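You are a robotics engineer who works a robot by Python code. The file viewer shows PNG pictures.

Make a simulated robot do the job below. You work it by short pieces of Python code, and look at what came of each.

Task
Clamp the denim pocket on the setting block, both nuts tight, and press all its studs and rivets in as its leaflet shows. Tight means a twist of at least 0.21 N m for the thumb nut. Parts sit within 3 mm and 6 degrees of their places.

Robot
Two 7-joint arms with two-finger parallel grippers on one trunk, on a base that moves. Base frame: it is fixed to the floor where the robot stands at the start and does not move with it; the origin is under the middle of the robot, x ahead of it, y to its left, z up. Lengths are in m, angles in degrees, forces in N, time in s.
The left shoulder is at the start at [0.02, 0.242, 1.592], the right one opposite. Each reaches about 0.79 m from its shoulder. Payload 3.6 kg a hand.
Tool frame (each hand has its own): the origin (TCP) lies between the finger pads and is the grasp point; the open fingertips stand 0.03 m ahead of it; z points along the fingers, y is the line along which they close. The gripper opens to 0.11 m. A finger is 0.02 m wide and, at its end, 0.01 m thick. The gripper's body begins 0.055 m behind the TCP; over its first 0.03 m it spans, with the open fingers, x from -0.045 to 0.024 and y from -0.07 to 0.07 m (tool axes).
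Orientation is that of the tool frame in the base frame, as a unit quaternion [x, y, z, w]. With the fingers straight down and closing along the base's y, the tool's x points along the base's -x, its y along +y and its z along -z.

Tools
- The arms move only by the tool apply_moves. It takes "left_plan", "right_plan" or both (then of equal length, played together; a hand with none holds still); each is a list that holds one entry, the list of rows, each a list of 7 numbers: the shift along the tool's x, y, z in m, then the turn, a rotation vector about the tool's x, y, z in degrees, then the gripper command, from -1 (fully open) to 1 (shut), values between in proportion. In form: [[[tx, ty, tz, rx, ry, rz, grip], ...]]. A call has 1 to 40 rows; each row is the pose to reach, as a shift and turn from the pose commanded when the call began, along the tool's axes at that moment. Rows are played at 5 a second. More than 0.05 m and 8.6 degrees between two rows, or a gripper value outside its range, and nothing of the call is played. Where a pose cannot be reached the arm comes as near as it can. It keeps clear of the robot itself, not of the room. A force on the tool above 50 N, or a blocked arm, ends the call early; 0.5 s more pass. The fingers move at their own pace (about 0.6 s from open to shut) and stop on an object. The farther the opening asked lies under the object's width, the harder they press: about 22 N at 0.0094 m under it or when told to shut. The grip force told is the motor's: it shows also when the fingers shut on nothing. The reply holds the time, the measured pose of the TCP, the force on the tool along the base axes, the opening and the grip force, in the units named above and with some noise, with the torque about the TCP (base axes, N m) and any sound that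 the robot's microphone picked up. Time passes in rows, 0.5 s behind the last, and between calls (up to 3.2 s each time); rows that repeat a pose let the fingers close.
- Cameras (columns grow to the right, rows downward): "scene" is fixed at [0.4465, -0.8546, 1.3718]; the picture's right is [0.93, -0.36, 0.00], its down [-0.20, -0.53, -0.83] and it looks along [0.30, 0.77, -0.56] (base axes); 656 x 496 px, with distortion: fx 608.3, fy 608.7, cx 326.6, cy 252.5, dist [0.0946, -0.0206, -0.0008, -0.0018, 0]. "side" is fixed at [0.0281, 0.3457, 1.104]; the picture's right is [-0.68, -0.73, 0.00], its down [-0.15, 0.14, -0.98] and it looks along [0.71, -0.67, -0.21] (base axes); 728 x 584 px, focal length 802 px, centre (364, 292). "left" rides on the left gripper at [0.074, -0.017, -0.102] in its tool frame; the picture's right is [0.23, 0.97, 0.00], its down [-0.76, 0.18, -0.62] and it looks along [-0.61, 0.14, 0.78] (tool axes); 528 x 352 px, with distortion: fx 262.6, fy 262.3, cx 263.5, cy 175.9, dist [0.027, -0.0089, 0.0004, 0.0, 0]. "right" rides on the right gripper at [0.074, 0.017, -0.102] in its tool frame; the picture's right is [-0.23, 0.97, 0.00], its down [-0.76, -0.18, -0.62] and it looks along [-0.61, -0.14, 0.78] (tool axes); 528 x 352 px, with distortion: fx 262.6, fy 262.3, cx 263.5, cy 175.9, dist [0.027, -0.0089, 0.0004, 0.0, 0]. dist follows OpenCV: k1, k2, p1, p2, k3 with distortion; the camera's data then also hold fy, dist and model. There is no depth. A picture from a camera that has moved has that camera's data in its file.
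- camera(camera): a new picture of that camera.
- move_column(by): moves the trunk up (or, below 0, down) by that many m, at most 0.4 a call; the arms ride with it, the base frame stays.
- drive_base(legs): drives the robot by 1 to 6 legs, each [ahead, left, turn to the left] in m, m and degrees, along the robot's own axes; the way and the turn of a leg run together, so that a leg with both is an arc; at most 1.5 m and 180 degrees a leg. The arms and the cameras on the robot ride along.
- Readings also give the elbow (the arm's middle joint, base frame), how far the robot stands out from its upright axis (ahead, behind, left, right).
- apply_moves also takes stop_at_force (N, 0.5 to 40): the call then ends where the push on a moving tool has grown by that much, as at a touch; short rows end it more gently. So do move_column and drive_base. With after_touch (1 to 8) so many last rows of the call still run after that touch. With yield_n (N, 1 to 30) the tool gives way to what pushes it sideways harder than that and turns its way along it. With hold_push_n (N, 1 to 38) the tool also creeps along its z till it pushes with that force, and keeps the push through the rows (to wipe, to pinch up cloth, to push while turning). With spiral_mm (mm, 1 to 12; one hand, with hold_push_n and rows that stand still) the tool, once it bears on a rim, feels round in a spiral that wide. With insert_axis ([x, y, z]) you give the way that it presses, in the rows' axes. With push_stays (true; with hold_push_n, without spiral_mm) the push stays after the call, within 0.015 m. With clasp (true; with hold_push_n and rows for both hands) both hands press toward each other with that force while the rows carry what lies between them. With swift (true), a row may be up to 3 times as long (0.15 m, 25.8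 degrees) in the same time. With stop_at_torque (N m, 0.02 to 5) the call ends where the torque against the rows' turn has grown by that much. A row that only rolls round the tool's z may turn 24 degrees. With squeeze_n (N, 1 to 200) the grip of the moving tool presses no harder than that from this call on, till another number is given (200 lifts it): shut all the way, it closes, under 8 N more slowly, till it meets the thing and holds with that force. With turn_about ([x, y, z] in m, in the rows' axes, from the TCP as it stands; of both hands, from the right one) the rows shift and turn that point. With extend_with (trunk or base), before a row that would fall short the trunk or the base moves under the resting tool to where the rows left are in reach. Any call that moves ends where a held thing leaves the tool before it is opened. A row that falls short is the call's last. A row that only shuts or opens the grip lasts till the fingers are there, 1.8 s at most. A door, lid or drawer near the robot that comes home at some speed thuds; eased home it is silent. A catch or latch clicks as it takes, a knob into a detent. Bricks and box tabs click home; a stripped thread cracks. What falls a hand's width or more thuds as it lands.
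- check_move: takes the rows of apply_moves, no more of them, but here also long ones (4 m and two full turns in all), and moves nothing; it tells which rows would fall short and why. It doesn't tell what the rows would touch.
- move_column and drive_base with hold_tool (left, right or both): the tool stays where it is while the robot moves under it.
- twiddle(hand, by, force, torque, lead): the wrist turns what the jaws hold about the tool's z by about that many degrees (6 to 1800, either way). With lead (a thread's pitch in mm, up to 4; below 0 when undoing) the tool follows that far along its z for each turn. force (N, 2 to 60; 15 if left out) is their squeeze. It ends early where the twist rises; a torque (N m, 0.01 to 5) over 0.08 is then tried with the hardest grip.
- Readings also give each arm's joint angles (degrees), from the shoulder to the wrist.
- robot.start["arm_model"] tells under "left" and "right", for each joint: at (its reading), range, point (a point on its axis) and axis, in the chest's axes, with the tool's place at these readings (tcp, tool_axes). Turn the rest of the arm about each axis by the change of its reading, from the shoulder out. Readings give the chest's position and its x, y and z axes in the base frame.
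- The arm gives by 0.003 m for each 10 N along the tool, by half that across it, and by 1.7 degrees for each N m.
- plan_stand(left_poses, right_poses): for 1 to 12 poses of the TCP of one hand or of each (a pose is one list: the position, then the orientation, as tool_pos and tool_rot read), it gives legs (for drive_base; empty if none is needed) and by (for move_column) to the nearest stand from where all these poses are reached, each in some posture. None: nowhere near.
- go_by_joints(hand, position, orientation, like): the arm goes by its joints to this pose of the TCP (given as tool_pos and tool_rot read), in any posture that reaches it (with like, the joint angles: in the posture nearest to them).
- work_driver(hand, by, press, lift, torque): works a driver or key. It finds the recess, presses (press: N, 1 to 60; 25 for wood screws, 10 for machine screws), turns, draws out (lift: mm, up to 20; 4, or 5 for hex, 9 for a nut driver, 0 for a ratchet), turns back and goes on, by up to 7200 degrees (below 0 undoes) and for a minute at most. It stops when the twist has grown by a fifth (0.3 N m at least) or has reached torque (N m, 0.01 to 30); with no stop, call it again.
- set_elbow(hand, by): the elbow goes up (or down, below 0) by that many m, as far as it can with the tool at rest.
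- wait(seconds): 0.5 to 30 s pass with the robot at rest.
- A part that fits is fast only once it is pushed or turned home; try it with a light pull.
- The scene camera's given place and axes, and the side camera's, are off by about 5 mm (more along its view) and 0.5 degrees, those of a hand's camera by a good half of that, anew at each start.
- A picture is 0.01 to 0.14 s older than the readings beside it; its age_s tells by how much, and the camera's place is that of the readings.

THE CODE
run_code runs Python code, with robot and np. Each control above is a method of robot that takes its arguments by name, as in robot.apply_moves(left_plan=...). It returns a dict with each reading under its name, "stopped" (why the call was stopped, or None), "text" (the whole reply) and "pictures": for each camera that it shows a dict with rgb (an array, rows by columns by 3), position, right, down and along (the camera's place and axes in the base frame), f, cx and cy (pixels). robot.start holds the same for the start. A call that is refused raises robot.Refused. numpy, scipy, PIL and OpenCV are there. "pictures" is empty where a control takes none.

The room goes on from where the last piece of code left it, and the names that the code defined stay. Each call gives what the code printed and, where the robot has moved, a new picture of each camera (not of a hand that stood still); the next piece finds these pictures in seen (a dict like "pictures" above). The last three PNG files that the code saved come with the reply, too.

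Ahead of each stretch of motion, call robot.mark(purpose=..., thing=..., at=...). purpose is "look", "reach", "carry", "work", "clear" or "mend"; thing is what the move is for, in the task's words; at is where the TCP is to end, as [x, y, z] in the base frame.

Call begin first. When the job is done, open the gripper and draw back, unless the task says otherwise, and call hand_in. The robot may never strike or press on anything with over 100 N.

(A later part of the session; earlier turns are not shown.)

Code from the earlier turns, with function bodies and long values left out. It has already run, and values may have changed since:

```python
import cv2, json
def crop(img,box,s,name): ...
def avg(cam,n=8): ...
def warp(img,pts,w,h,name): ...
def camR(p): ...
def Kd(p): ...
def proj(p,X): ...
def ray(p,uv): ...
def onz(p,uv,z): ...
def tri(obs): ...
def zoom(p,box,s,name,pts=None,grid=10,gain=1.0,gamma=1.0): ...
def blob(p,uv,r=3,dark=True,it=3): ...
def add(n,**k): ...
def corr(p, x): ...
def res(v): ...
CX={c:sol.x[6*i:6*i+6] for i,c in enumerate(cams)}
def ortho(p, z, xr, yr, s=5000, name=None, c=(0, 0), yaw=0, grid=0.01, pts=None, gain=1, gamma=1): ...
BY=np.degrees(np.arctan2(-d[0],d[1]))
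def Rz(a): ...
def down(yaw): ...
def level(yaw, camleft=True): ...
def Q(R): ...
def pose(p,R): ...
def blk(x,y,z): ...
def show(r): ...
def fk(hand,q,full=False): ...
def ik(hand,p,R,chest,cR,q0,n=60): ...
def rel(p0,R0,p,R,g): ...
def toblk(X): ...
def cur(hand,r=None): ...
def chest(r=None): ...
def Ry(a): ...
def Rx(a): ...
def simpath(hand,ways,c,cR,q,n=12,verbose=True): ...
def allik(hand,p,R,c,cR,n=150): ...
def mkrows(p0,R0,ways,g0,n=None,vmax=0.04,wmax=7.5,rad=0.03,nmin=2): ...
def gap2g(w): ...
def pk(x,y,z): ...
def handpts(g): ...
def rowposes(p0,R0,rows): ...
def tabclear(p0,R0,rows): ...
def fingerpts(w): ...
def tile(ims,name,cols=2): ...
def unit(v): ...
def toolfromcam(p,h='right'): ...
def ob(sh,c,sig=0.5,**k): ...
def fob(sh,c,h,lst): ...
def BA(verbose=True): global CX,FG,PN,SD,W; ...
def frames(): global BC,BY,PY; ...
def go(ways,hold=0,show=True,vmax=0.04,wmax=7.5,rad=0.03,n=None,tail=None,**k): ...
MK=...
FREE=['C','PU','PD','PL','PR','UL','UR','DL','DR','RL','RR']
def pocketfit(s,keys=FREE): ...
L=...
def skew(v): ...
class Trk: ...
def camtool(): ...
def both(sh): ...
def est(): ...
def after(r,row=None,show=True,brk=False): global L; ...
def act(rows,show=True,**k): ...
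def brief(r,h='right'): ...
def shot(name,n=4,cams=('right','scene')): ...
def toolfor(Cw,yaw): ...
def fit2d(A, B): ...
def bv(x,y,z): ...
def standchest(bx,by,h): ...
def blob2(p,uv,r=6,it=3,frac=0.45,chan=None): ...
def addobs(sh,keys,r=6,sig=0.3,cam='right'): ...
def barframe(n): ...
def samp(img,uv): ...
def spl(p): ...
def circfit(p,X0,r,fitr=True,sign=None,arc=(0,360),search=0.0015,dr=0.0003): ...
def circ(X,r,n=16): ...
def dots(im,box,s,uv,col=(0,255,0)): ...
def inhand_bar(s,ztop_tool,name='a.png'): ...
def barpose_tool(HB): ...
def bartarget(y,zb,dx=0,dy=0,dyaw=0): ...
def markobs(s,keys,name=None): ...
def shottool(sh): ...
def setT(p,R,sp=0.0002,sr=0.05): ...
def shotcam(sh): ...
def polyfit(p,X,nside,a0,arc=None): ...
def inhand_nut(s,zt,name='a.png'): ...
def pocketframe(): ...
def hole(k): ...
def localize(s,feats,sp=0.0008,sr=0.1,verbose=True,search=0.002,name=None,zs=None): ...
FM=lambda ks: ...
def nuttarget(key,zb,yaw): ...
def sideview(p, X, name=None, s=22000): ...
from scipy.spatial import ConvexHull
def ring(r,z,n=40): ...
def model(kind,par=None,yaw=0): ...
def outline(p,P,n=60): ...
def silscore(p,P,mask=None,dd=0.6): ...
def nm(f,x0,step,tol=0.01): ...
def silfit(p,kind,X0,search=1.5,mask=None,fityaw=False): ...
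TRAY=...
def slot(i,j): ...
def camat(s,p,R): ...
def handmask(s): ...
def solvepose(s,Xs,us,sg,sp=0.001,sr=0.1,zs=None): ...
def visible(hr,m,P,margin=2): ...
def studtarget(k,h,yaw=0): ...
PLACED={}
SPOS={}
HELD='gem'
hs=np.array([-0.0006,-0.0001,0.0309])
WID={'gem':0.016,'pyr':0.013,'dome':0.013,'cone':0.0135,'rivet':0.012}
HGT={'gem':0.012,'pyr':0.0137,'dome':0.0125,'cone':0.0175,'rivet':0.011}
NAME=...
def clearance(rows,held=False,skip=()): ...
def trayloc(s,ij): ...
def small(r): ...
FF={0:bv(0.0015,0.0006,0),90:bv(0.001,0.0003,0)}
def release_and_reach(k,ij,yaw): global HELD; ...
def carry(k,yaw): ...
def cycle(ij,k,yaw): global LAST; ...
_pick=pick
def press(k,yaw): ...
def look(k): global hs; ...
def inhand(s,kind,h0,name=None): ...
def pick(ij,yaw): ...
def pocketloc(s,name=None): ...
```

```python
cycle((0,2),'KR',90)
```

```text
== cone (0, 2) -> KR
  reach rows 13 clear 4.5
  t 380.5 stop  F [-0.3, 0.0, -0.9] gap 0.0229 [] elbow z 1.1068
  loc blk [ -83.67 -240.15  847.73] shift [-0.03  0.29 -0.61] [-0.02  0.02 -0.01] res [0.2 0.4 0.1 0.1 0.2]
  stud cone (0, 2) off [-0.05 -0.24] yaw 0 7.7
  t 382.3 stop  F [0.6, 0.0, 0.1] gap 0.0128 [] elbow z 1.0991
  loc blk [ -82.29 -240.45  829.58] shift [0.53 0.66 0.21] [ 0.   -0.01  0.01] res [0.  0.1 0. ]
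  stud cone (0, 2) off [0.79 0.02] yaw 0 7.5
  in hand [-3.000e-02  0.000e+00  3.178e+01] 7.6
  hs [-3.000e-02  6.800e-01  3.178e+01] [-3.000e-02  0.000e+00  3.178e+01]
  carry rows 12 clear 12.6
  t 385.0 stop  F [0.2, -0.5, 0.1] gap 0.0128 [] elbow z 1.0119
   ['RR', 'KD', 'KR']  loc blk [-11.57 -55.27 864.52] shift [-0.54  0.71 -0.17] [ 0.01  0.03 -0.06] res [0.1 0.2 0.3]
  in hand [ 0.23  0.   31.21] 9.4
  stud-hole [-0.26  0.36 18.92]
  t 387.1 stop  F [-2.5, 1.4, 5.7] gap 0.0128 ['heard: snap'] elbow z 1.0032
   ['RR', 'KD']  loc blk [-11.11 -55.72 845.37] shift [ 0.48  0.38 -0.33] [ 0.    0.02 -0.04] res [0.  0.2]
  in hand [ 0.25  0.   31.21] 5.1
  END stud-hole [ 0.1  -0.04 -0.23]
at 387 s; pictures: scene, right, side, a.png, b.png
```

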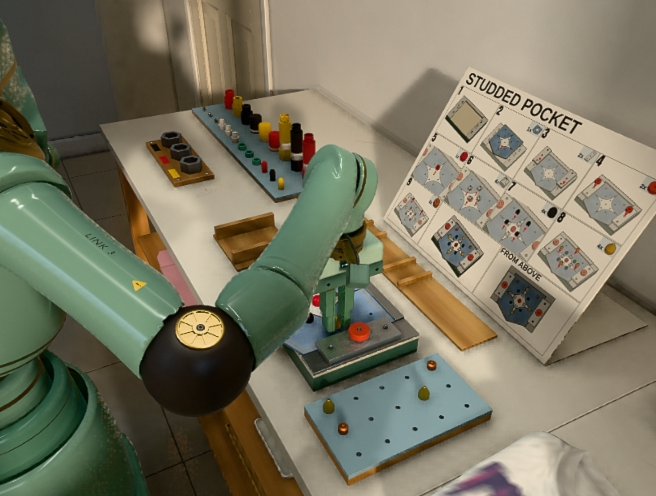

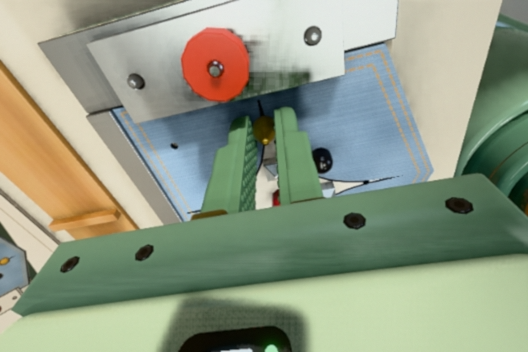

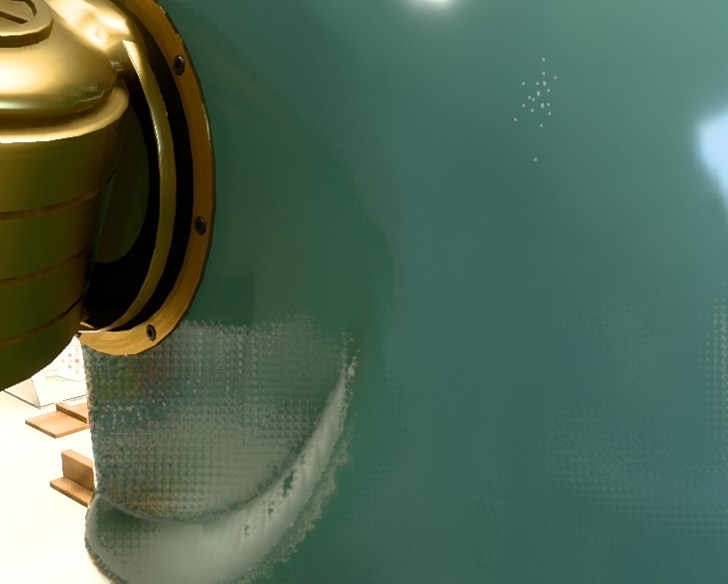

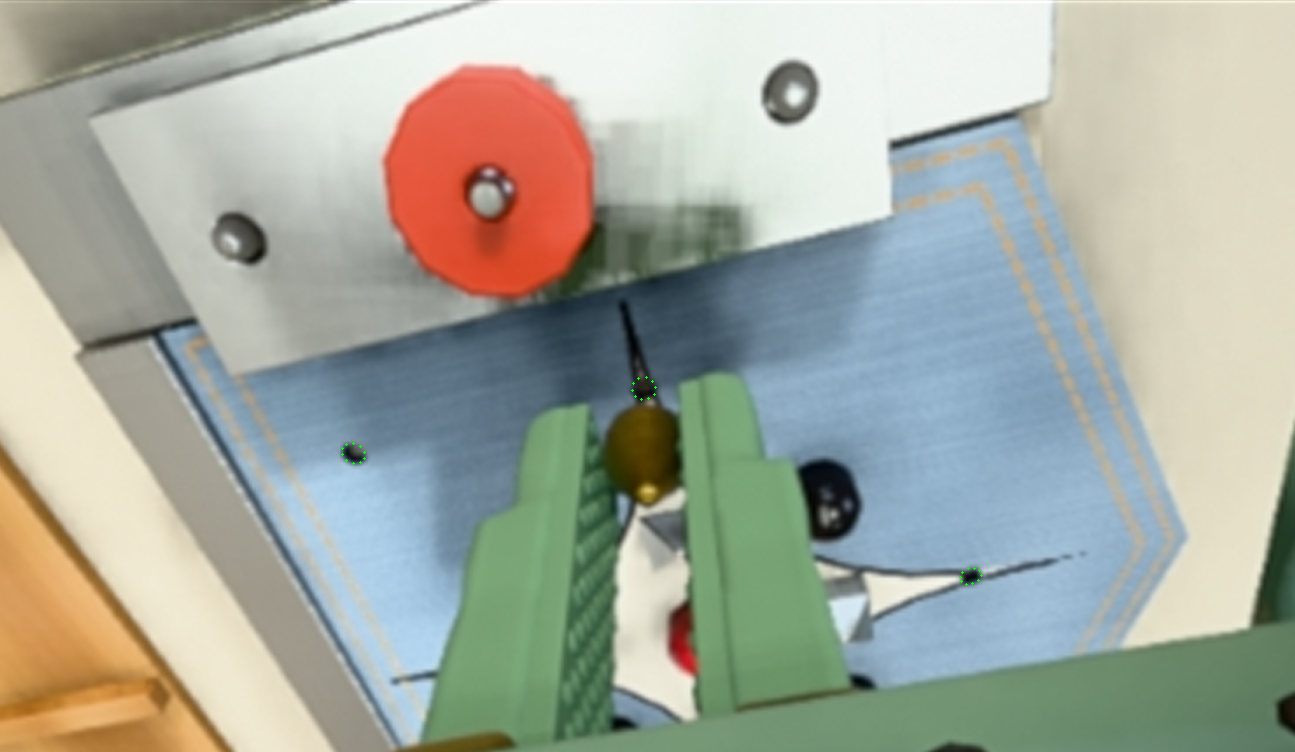

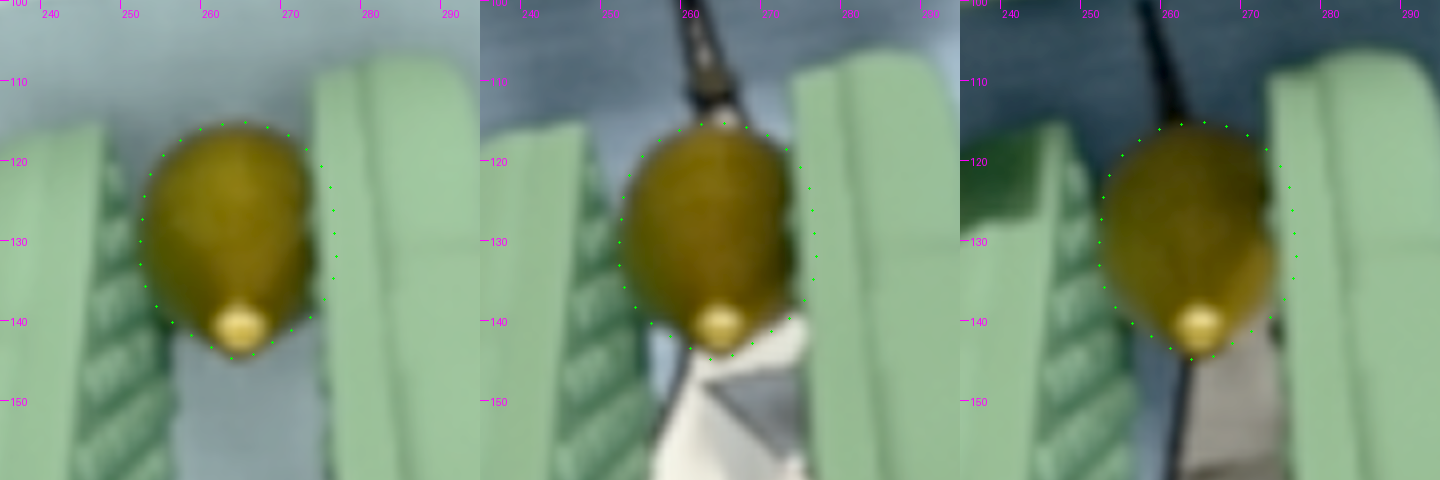

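```python
cycle((0,0),'KD',0)
```

```text
== cone (0, 0) -> KD
  reach rows 16 clear 4.5
  t 391.4 stop  F [0.4, 0.8, 0.0] gap 0.0222 [] elbow z 1.0924
  loc blk [ -83.   -167.87  848.26] shift [ 0.15  0.12 -0.39] [ 0.02  0.   -0.05] res [0.1 0.1 0.1 0.2 0.2]
  stud cone (0, 0) off [-0.07  0.01] yaw 0 7.5
  t 393.3 stop  F [0.1, 0.1, -0.6] gap 0.0126 [] elbow z 1.0884
  loc blk [ -83.74 -168.67  829.36] shift [-0.17  0.15 -0.24] [ 0.01  0.   -0.01] res [0.2 0.2]
  stud cone (0, 0) off [ 0.53 -0.5 ] yaw 0 5.8
  in hand [-1.31  0.   31.56] 5.9
  hs [-0.81  0.26 31.56] [-1.06  0.   31.56]
  carry rows 11 clear 10.0
  t 396.0 stop  F [0.5, -0.4, -0.6] gap 0.0126 [] elbow z 1.0166
   ['KD', 'KL']  loc blk [-6.5780e+01  1.1000e-01  8.6439e+02] shift [ 0.5  -0.22  0.16] [ 0.01 -0.01 -0.02] res [0.1 0.4]
  in hand [-1.08  0.   31.15] 7.4
  stud-hole [ 2.52 -0.09 18.86]
  t 398.0 stop  F [0.9, -0.9, 6.8] gap 0.0126 ['heard: snap'] elbow z 1.0045
   []Traceback (most recent call last):
  File "code81", line 19, in pocketloc
    print('  ',nn,end=''); out=solvepose(s,Xs,us,sg,zs=0.0006)
                               ~~~~~~~~~^^^^^^^^^^^^^^^^^^^^^^
  File "code68", line 18, in solvepose
    so=least_squares(f,np.zeros(6),loss='soft_l1',x_scale=1e-3); p,R=pr(so.x); c_=camat(s,p,R)
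  File "code68", line 17, in <lambda>
    f=lambda v: np.r_[((proj(camat(s,*pr(v)),Xs)-us)/sg).ravel(),v[:3]/np.array([sp,sp,zs or sp]),v[3:]/np.radians(sr)]
                        ~~~~^^^^^^^^^^^^^^^^^^^^
  File "code3", line 10, in proj
    c=(X-p['position'])@R.T
       ~^~~~~~~~~~~~~~
ValueError: operands could not be broadcast together with shapes (1,0) (3,)
at 398 s; pictures: scene, right, side, a.png
```

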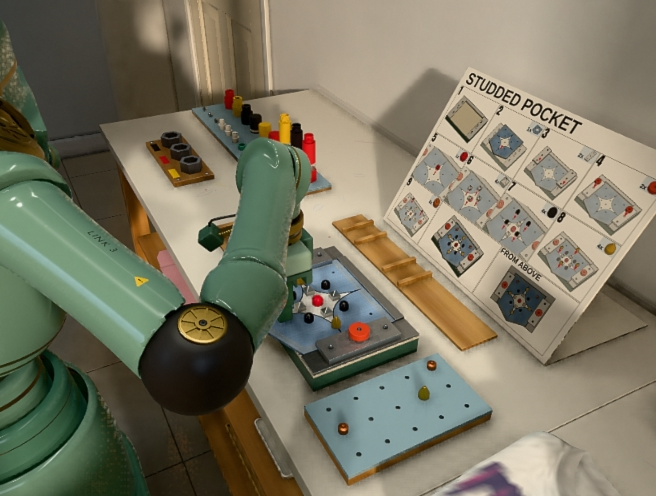

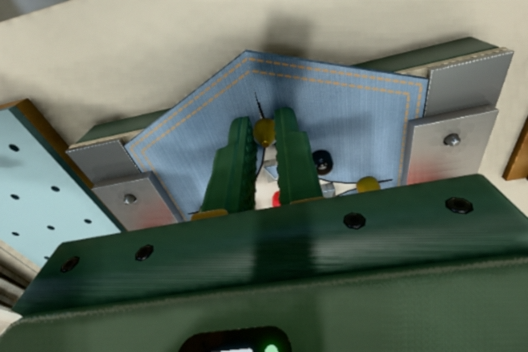

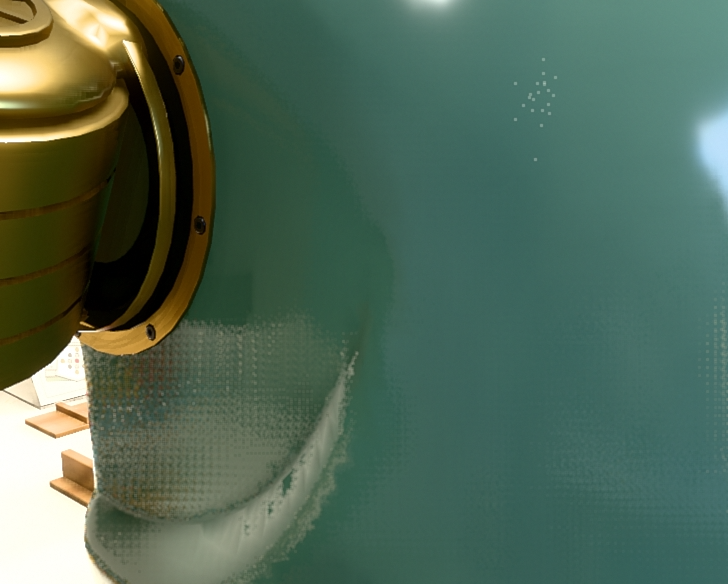

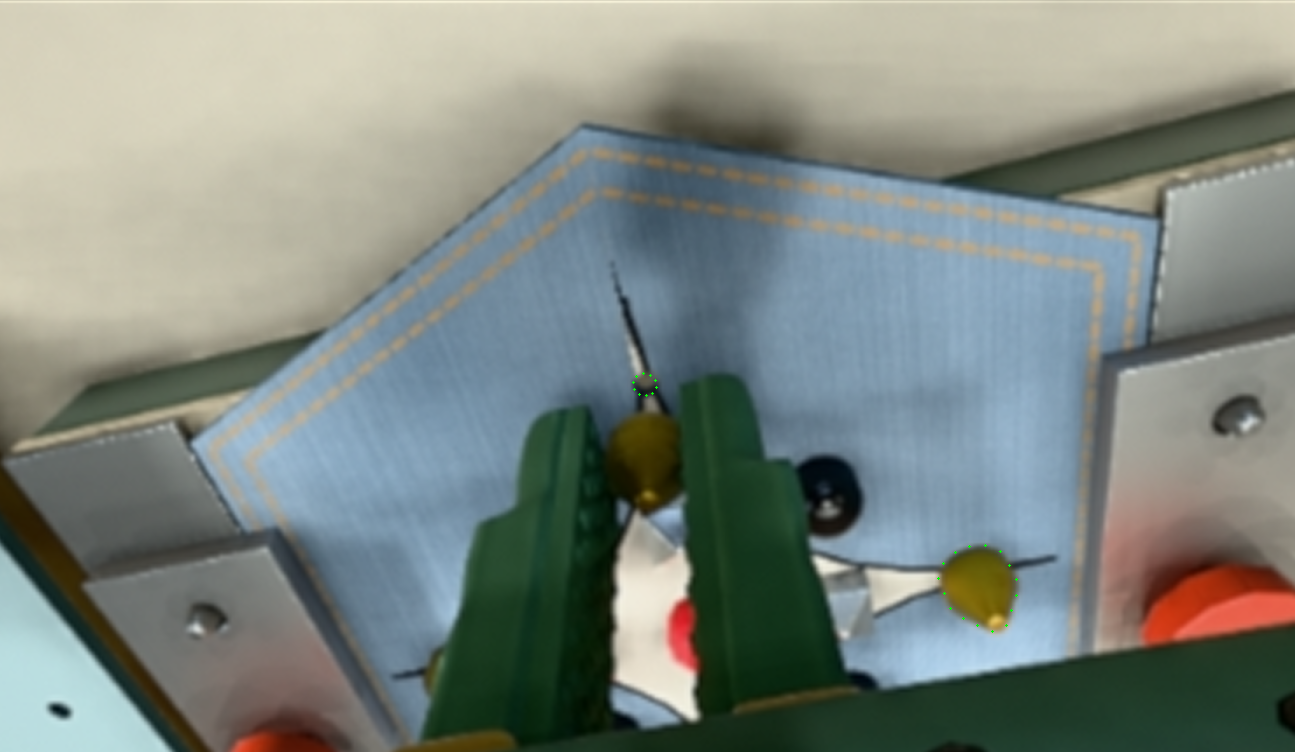

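```python
LAST='KD'
p,R=est(); print(HELD,TRAY,(Rz(-BY)@(p+R@hs-hole('KD'))*1000).round(2),L['right_tool_pos'],p)
s=shot('tmp',3,('right',)); h1,sy,im=inhand(s,HELD,hs); tile([im],'b.png',1)
```

```text
cone {(0, 1): 'rivet', (3, 1): 'cone', (4, 0): 'rivet'} [ 0.01  0.03 -2.97] [0.6321, -0.2077, 0.8453] [ 0.63289768 -0.20716606  0.84256042]
  in hand [-0.96  0.   31.15] 5.8
at 398 s; pictures: b.png
```

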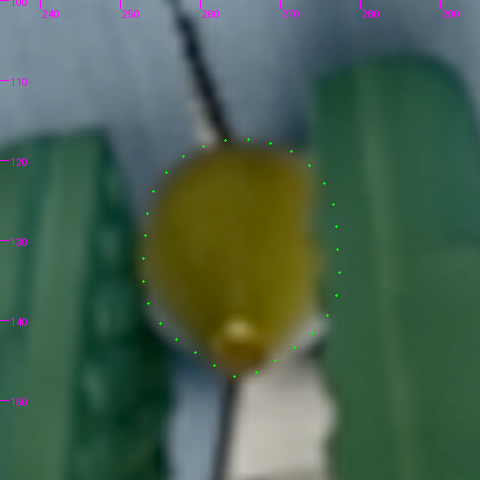

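```python
_pocketloc=pocketloc
def pocketloc(s,name=None):
    try: return _pocketloc(s,name)
    except ValueError:
        print(' no landmarks'); p,R=toolfromcam(s['right']); return p,R,None
cycle((3,1),'KU',0)
```

```text
== cone (3, 1) -> KU
  reach rows 11 clear 4.5
  t 401.4 stop  F [0.2, -0.2, -0.4] gap 0.022 [] elbow z 1.0243
  loc blk [  30.64 -204.81  848.89] shift [-0.15 -0.01  0.14] [ 0.    0.   -0.03] res [0.2 0.  0.2 0.1 0.1 0.2 0.1]
  stud cone (3, 1) off [-0.07  0.15] yaw 0 7.6
  t 403.2 stop  F [0.2, -0.3, 0.9] gap 0.0126 [] elbow z 1.0145
  loc blk [  31.14 -203.74  829.21] shift [ 0.24  0.48 -0.59] [ 0.   -0.   -0.04] res [0.1 0.1 0.1 0.2 0.1]
  stud cone (3, 1) off [-0.53  0.85] yaw 0 5.6
  in hand [ 0.47  0.   31.41] 5.6
  hs [ 2.000e-02 -9.000e-01  3.141e+01] [ 0.24  0.   31.41]
  carry rows 12 clear 14.1
  t 405.9 stop  F [0.5, 0.1, 0.2] gap 0.0126 [] elbow z 1.007
   ['PU', 'PR', 'UL', 'UR', 'RL', 'RR', 'KU', 'KR']  loc blk [ 4.6750e+01 -8.5000e-01  8.6463e+02] shift [-0.01 -0.88  0.26] [ 0.02  0.01 -0.08] res [0.1 0.2 0.5 0.2 0.1 0.1 0.1 0.2]
  in hand [ 0.61  0.   31.1 ] 8.0
  stud-hole [ 1.56 -0.95 19.14]
  t 408.0 stop  F [0.9, -1.9, 9.5] gap 0.0126 ['heard: snap'] elbow z 0.988
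   ['PU', 'PR', 'UL', 'UR', 'RL', 'RR', 'KR']  loc blk [4.5040e+01 2.0000e-02 8.4561e+02] shift [ 0.38 -0.78 -1.18] [-0.    0.01 -0.05] res [0.5 0.1 0.7 0.2 0.1 0.1 0.1]
  in hand [ 0.46  0.   31.1 ] 6.9
  END stud-hole [-0.02 -0.08  0.12]
at 408 s; pictures: scene, right, side, a.png, b.png
```

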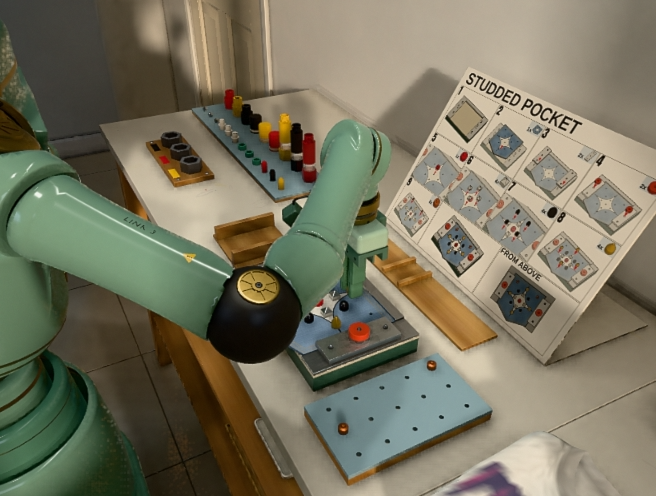

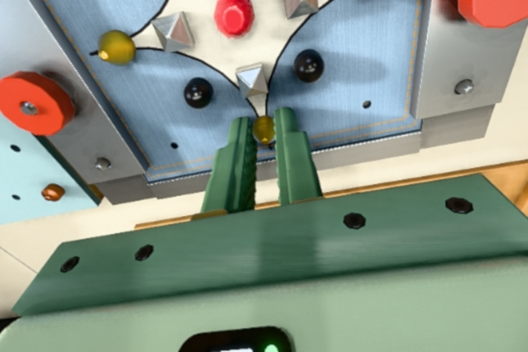

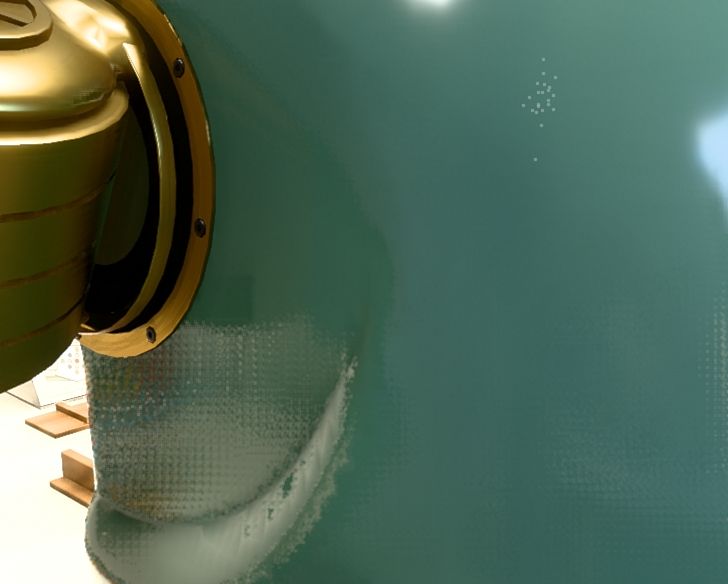

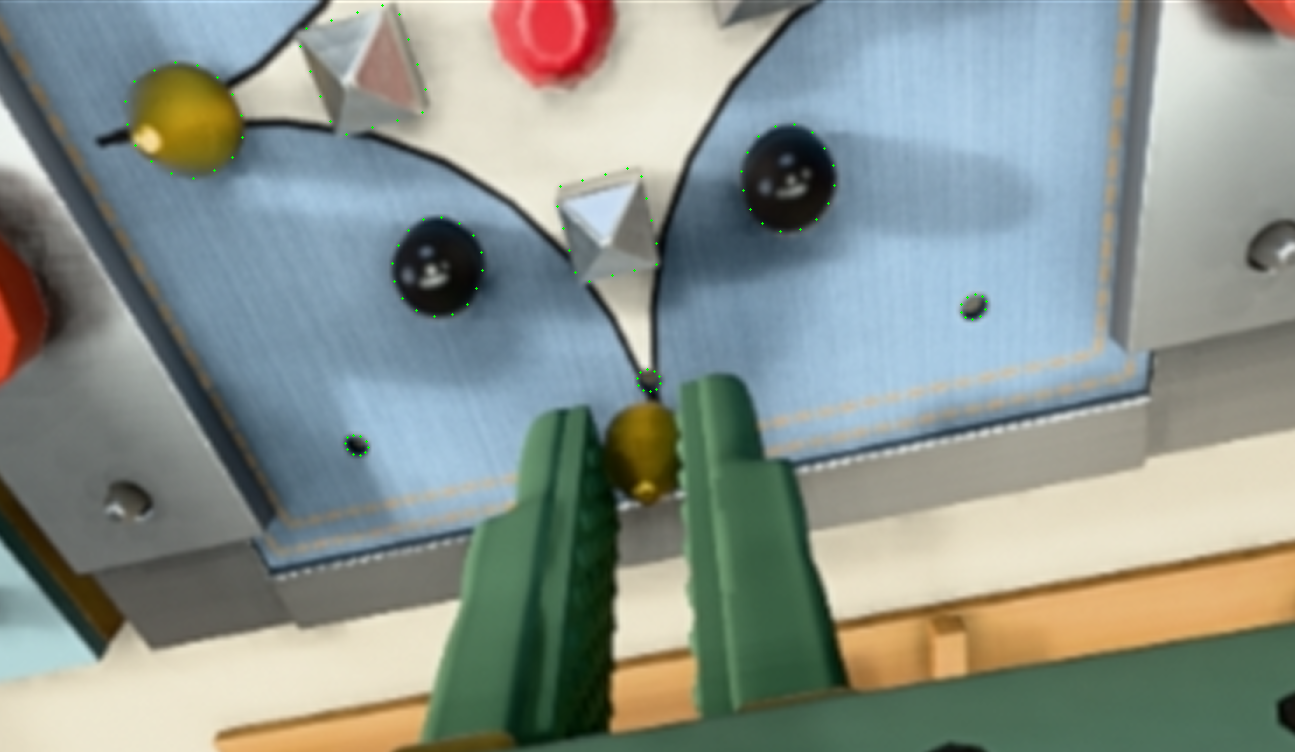

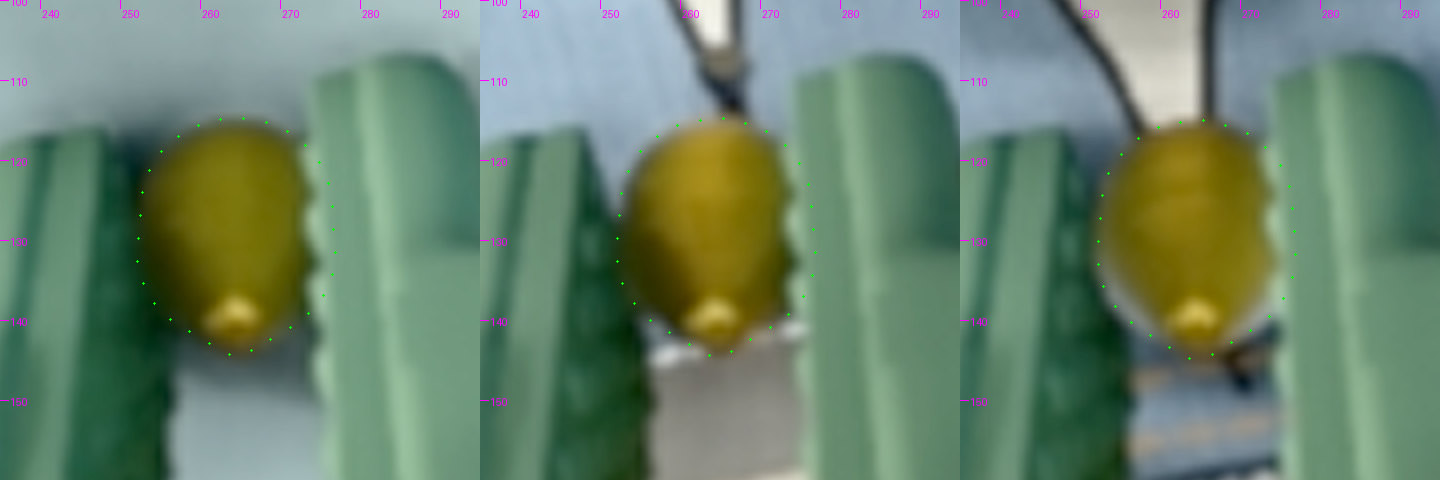

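```python
print(toblk(hole('RL')),toblk(hole('RR')),WID['rivet'],HGT['rivet'])
cycle((4,0),'RL',0)
```

```text
[0.04474293 0.05609465 0.81438207] [ 0.04465563 -0.05590531  0.81438207] 0.012 0.011
== rivet (4, 0) -> RL
  reach rows 9 clear 10.2
  t 411.0 stop  F [-0.3, -0.4, -0.4] gap 0.0205 [] elbow z 1.0056
  loc blk [  69.44 -167.66  847.68] shift [ 0.32  0.83 -0.37] [ 0.02  0.   -0.05] res [0.1 0.1 0.1 0.2 0.1 0. ]
  stud rivet (4, 0) off [-0.02  0.04] yaw 0 8.4
  t 412.7 stop  F [0.2, 0.9, 0.8] gap 0.0112 [] elbow z 0.9998
  loc blk [  69.36 -168.69  829.31] shift [ 0.07  0.12 -0.44] [ 0.02 -0.   -0.04] res [0.1 0.1 0.1 0.1 0. ]
  stud rivet (4, 0) off [-0.37  0.04] yaw 0 5.8
  in hand [ 0.57  0.   31.51] 5.8
  hs [ 0.22 -0.14 31.51] [ 0.4   0.   31.51]
  carry rows 13 clear 15.6
  t 415.7 stop  F [-0.1, -0.6, -0.1] gap 0.0112 [] elbow z 1.004
   ['C', 'PU', 'PL', 'PR', 'UL', 'UR', 'RL', 'RR', 'KU', 'KR']  loc blk [ 45.93  56.41 864.58] shift [ 0.18 -0.48  0.23] [-0.02  0.03  0.05] res [0.3 0.  0.2 0.3 0.1 0.1 0.1 0.1 0.1 0.4]
  in hand [ 0.76  0.   31.13] 8.1
  stud-hole [ 0.44  0.27 19.07]
  t 417.7 stop  F [-2.1, -1.3, 8.6] gap 0.0112 ['heard: snap'] elbow z 0.9916
   ['C', 'PU', 'PL', 'PR', 'UL', 'UR', 'RR', 'KU']  loc blk [ 45.56  55.86 845.44] shift [-0.31 -0.81  0.28] [-0.    0.02 -0.1 ] res [0.1 0.1 0.2 0.6 0.2 0.1 0.1 0.2]
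  in hand [ 0.73  0.   31.13] 7.0
  END stud-hole [ 0.1  -0.25 -0.07]
at 418 s; pictures: scene, right, side, a.png, b.png
```

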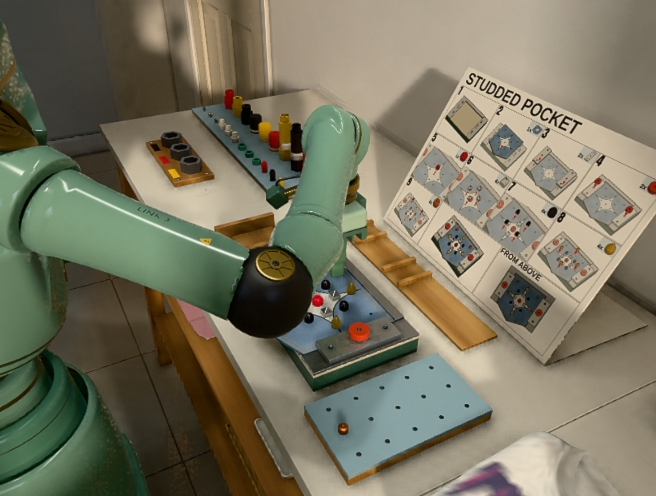

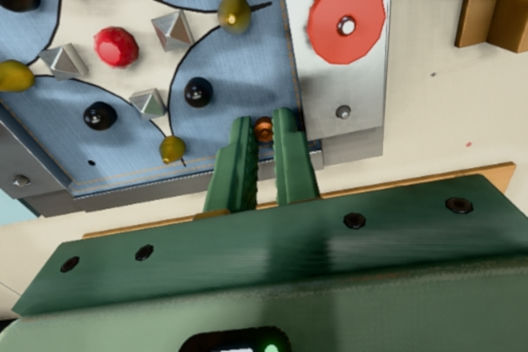

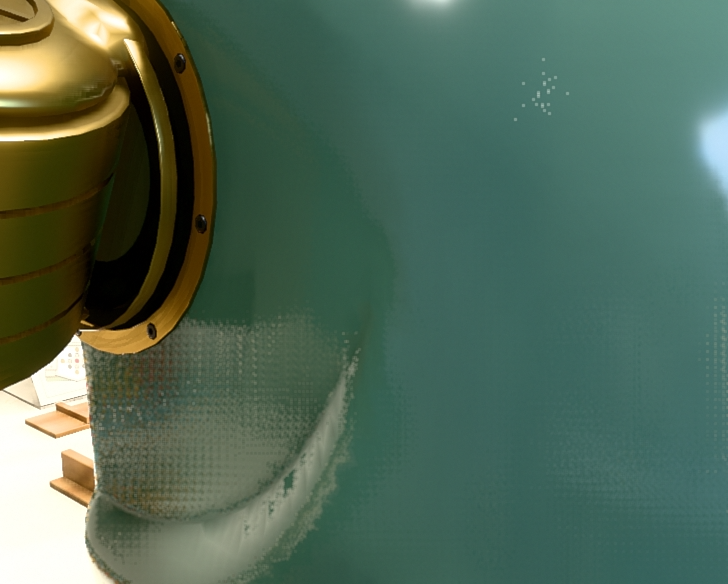

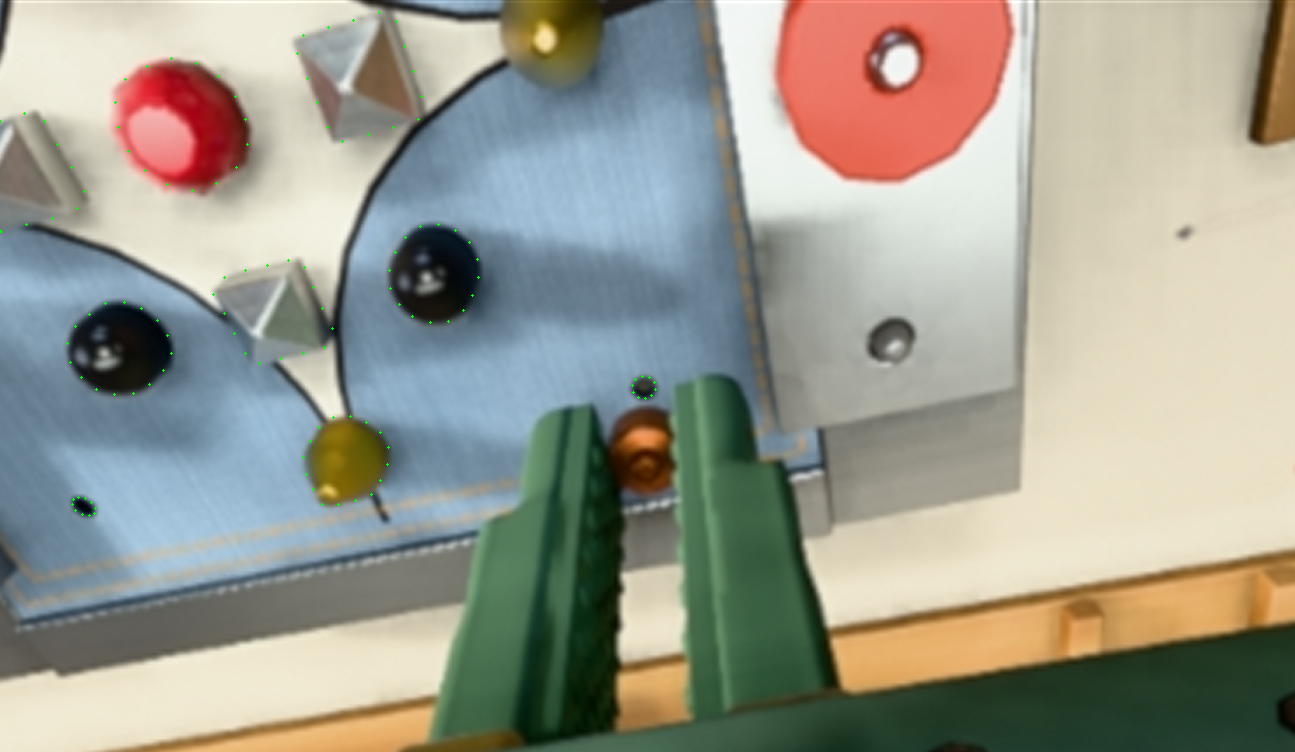

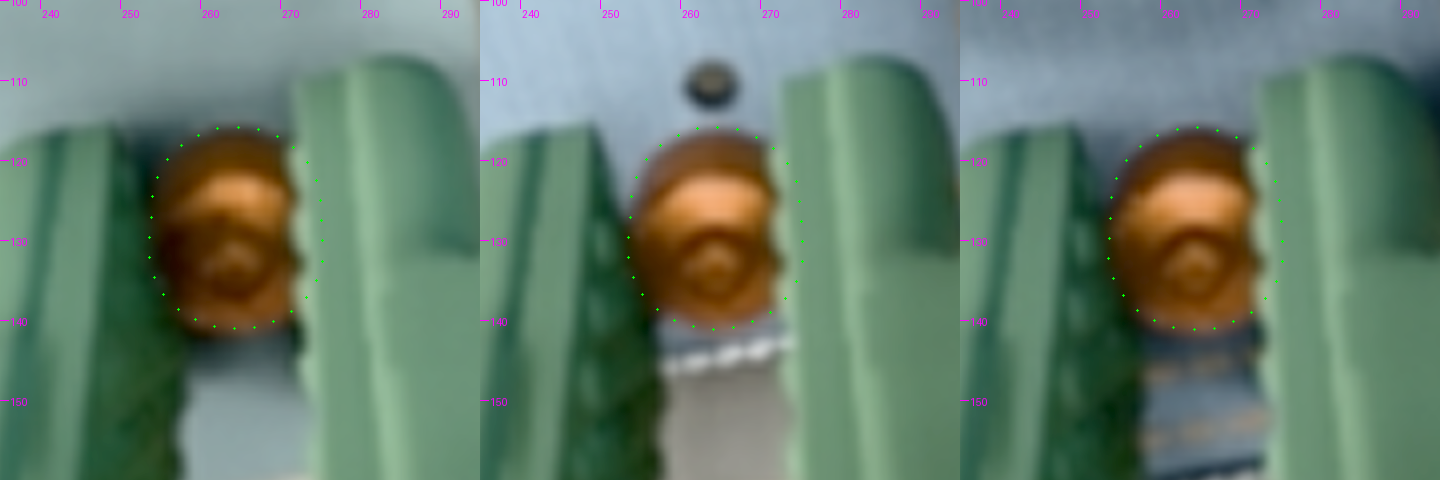

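```python
cycle((0,1),'RR',0)
```

```text
== rivet (0, 1) -> RR
  reach rows 13 clear 10.2
  t 421.5 stop  F [0.7, -0.6, 0.0] gap 0.0213 [] elbow z 1.1002
  loc blk [ -82.14 -204.8   847.33] shift [ 0.36  0.19 -0.43] [ 0.01 -0.   -0.02] res [0.1 0.1 0.1 0.3]
  stud rivet (0, 1) off [ 0.06 -0.  ] yaw 0 9.0
  t 423.5 stop  F [-0.3, 0.4, 0.3] gap 0.0111 [] elbow z 1.0965
  loc blk [ -82.86 -204.04  829.28] shift [ 0.48  0.36 -0.31] [ 0.01 -0.   -0.01] res [0.1 0.1 0. ]
  stud rivet (0, 1) off [-0.42  0.23] yaw 0 5.9
  in hand [ 0.43  0.   31.48] 6.1
  hs [ 0.08 -0.31 31.48] [ 0.25  0.   31.48]
  carry rows 12 clear 7.9
  t 426.2 stop  F [0.6, 0.9, 0.0] gap 0.0111 [] elbow z 1.0061
   ['PU', 'UL', 'UR', 'RL', 'RR', 'KU']  loc blk [ 46.56 -55.47 864.29] shift [-0.02 -0.32 -0.64] [-0.01  0.01 -0.07] res [0.2 0.3 0.2 0.2 0.1 0.2]
  in hand [ 0.4   0.   31.13] 7.5
  stud-hole [ 1.52  0.4  18.78]
  t 428.3 stop  F [2.2, -1.4, 7.6] gap 0.0111 ['heard: snap'] elbow z 0.9937
   ['PU', 'UL', 'UR', 'RL', 'KU']  loc blk [ 45.35 -55.89 845.97] shift [-0.16  0.07 -1.28] [-0.02 -0.   -0.03] res [0.2 0.2 0.3 0.2 0.2]
  in hand [ 0.63  0.   31.13] 6.3
  END stud-hole [ 0.39 -0.12  0.46]
at 428 s; pictures: scene, right, side, a.png, b.png
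```

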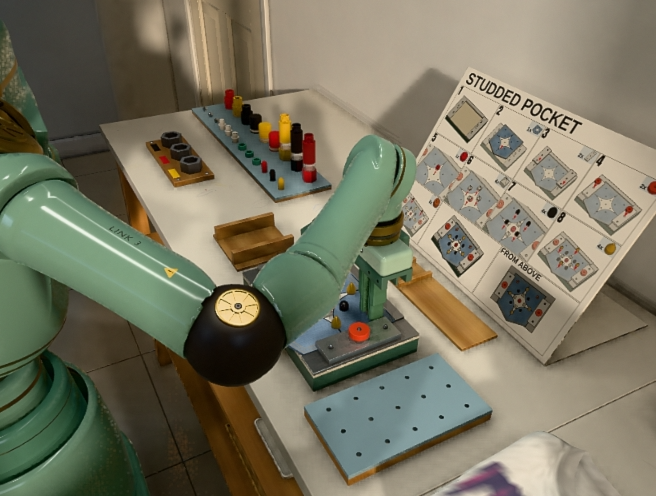

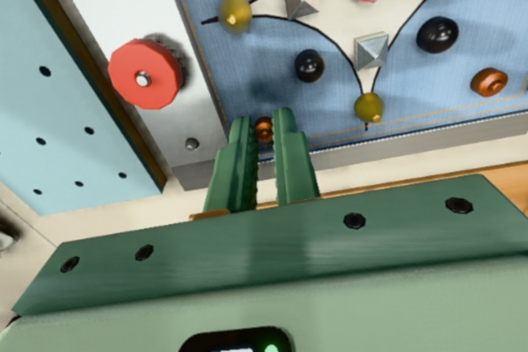

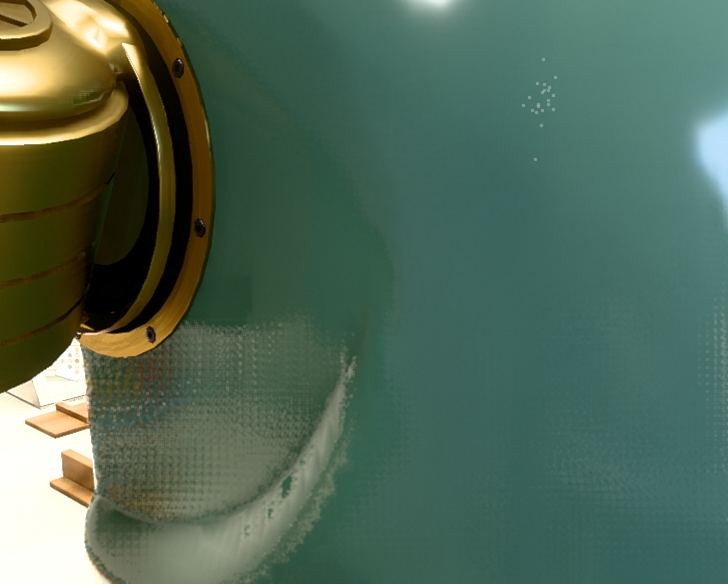

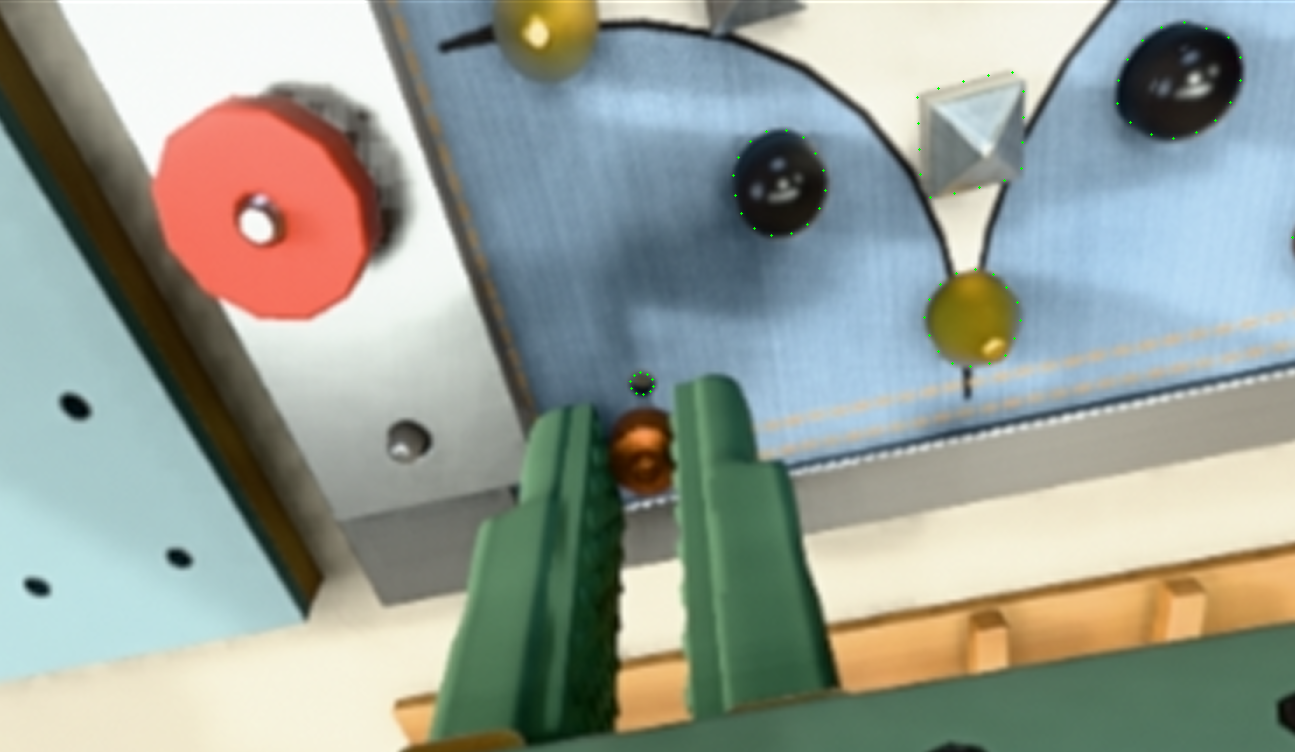

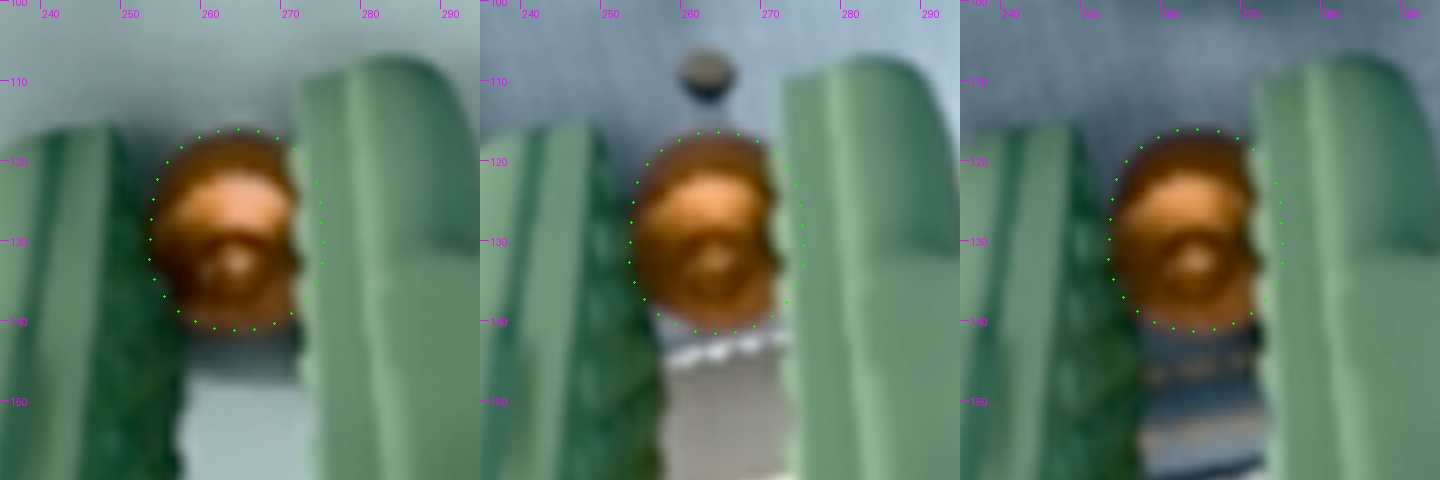

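```python
p,R=est(); g=gap2g(L['right_finger_gap']+0.0038)
end=blk(-0.065,-0.02,0.975)
robot.mark(purpose='clear',thing=NAME[HELD],at=end.tolist())
up=float(np.clip(L['right_contact_force'][2]*0.0003,0,0.003))
r=act([[0,0,-up,0,0,0,g]],show=False); small(r)
PLACED['RR']=HELD; SPOS['RR']=hole('RR'); HELD=None
p,R=est()
ways=[(np.r_[p[:2],0.875],R,g),(np.r_[(0.85*p+0.15*end)[:2],0.91],R,g),(end,down(BY),-1)]
rows=mkrows(p,R,ways,g,vmax=0.03,rad=0.008); print(len(rows),clearance(rows,skip=('RR',)))
r=act(rows,show=False); small(r); print(r['text'])
s=shot('fin',6,('right','scene'))
zoom(s['right'],(80,0,450,215),3.5,None,grid=0).save('a.png')
zoom(s['scene'],(230,230,440,400),6,None,grid=0).save('b.png')
zoom(s['scene'],(385,60,656,370),4,None,grid=0).save('c.png')
```

```text
t 429.0 stop  F [0.5, -0.5, 0.5] gap 0.0147 [] elbow z 0.9937
9 0.01372898319111112
  t 431.2 stop  F [-0.6, 0.3, 0.1] gap 0.1099 [] elbow z 1.0808
clock: 431.2
left_tool_pos: [0.3185, 0.4479, 0.6205]
left_tool_rot: [-0.057, 0.998, 0.001, 0.0]
left_contact_force: [0.0, -0.6, -0.8]
left_ft_torque: [0.01, 0.02, 0.0]
left_finger_gap: 0.1103
left_finger_force: 0.1
left_joint angles: [-49.2, 50.0, 10.4, 126.3, 54.6, -71.4, 44.2]
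left_elbow: [0.086, 0.5047, 0.9721]
right_tool_pos: [0.6379, -0.2281, 0.9752]
right_tool_rot: [-0.059, 0.998, 0.001, -0.002]
right_contact_force: [-0.6, 0.3, 0.1]
right_ft_torque: [0.0, 0.02, 0.0]
right_finger_gap: 0.1099
right_finger_force: 0.1
right_joint angles: [95.9, 70.0, -63.8, 127.1, 149.6, -134.9, 107.9]
right_elbow: [0.4946, -0.4634, 1.0808]
right joints allow a turn about the tool's z of: [70.0, -300.0]
trunk travel left (down, up): [-0.205, 0.558]
robot x, y, heading: [0.1951, 0.0318, 6.8]
stands out: [0.467, 0.311, 0.561, 0.597]
chest position: [0.283, 0.0413, 1.0907]
chest axes: [[0.9627, 0.1115, -0.2467], [-0.115, 0.9934, 0.0], [0.2451, 0.0284, 0.9691]]
at 431 s; pictures: scene, right, side, a.png, b.png, c.png
```

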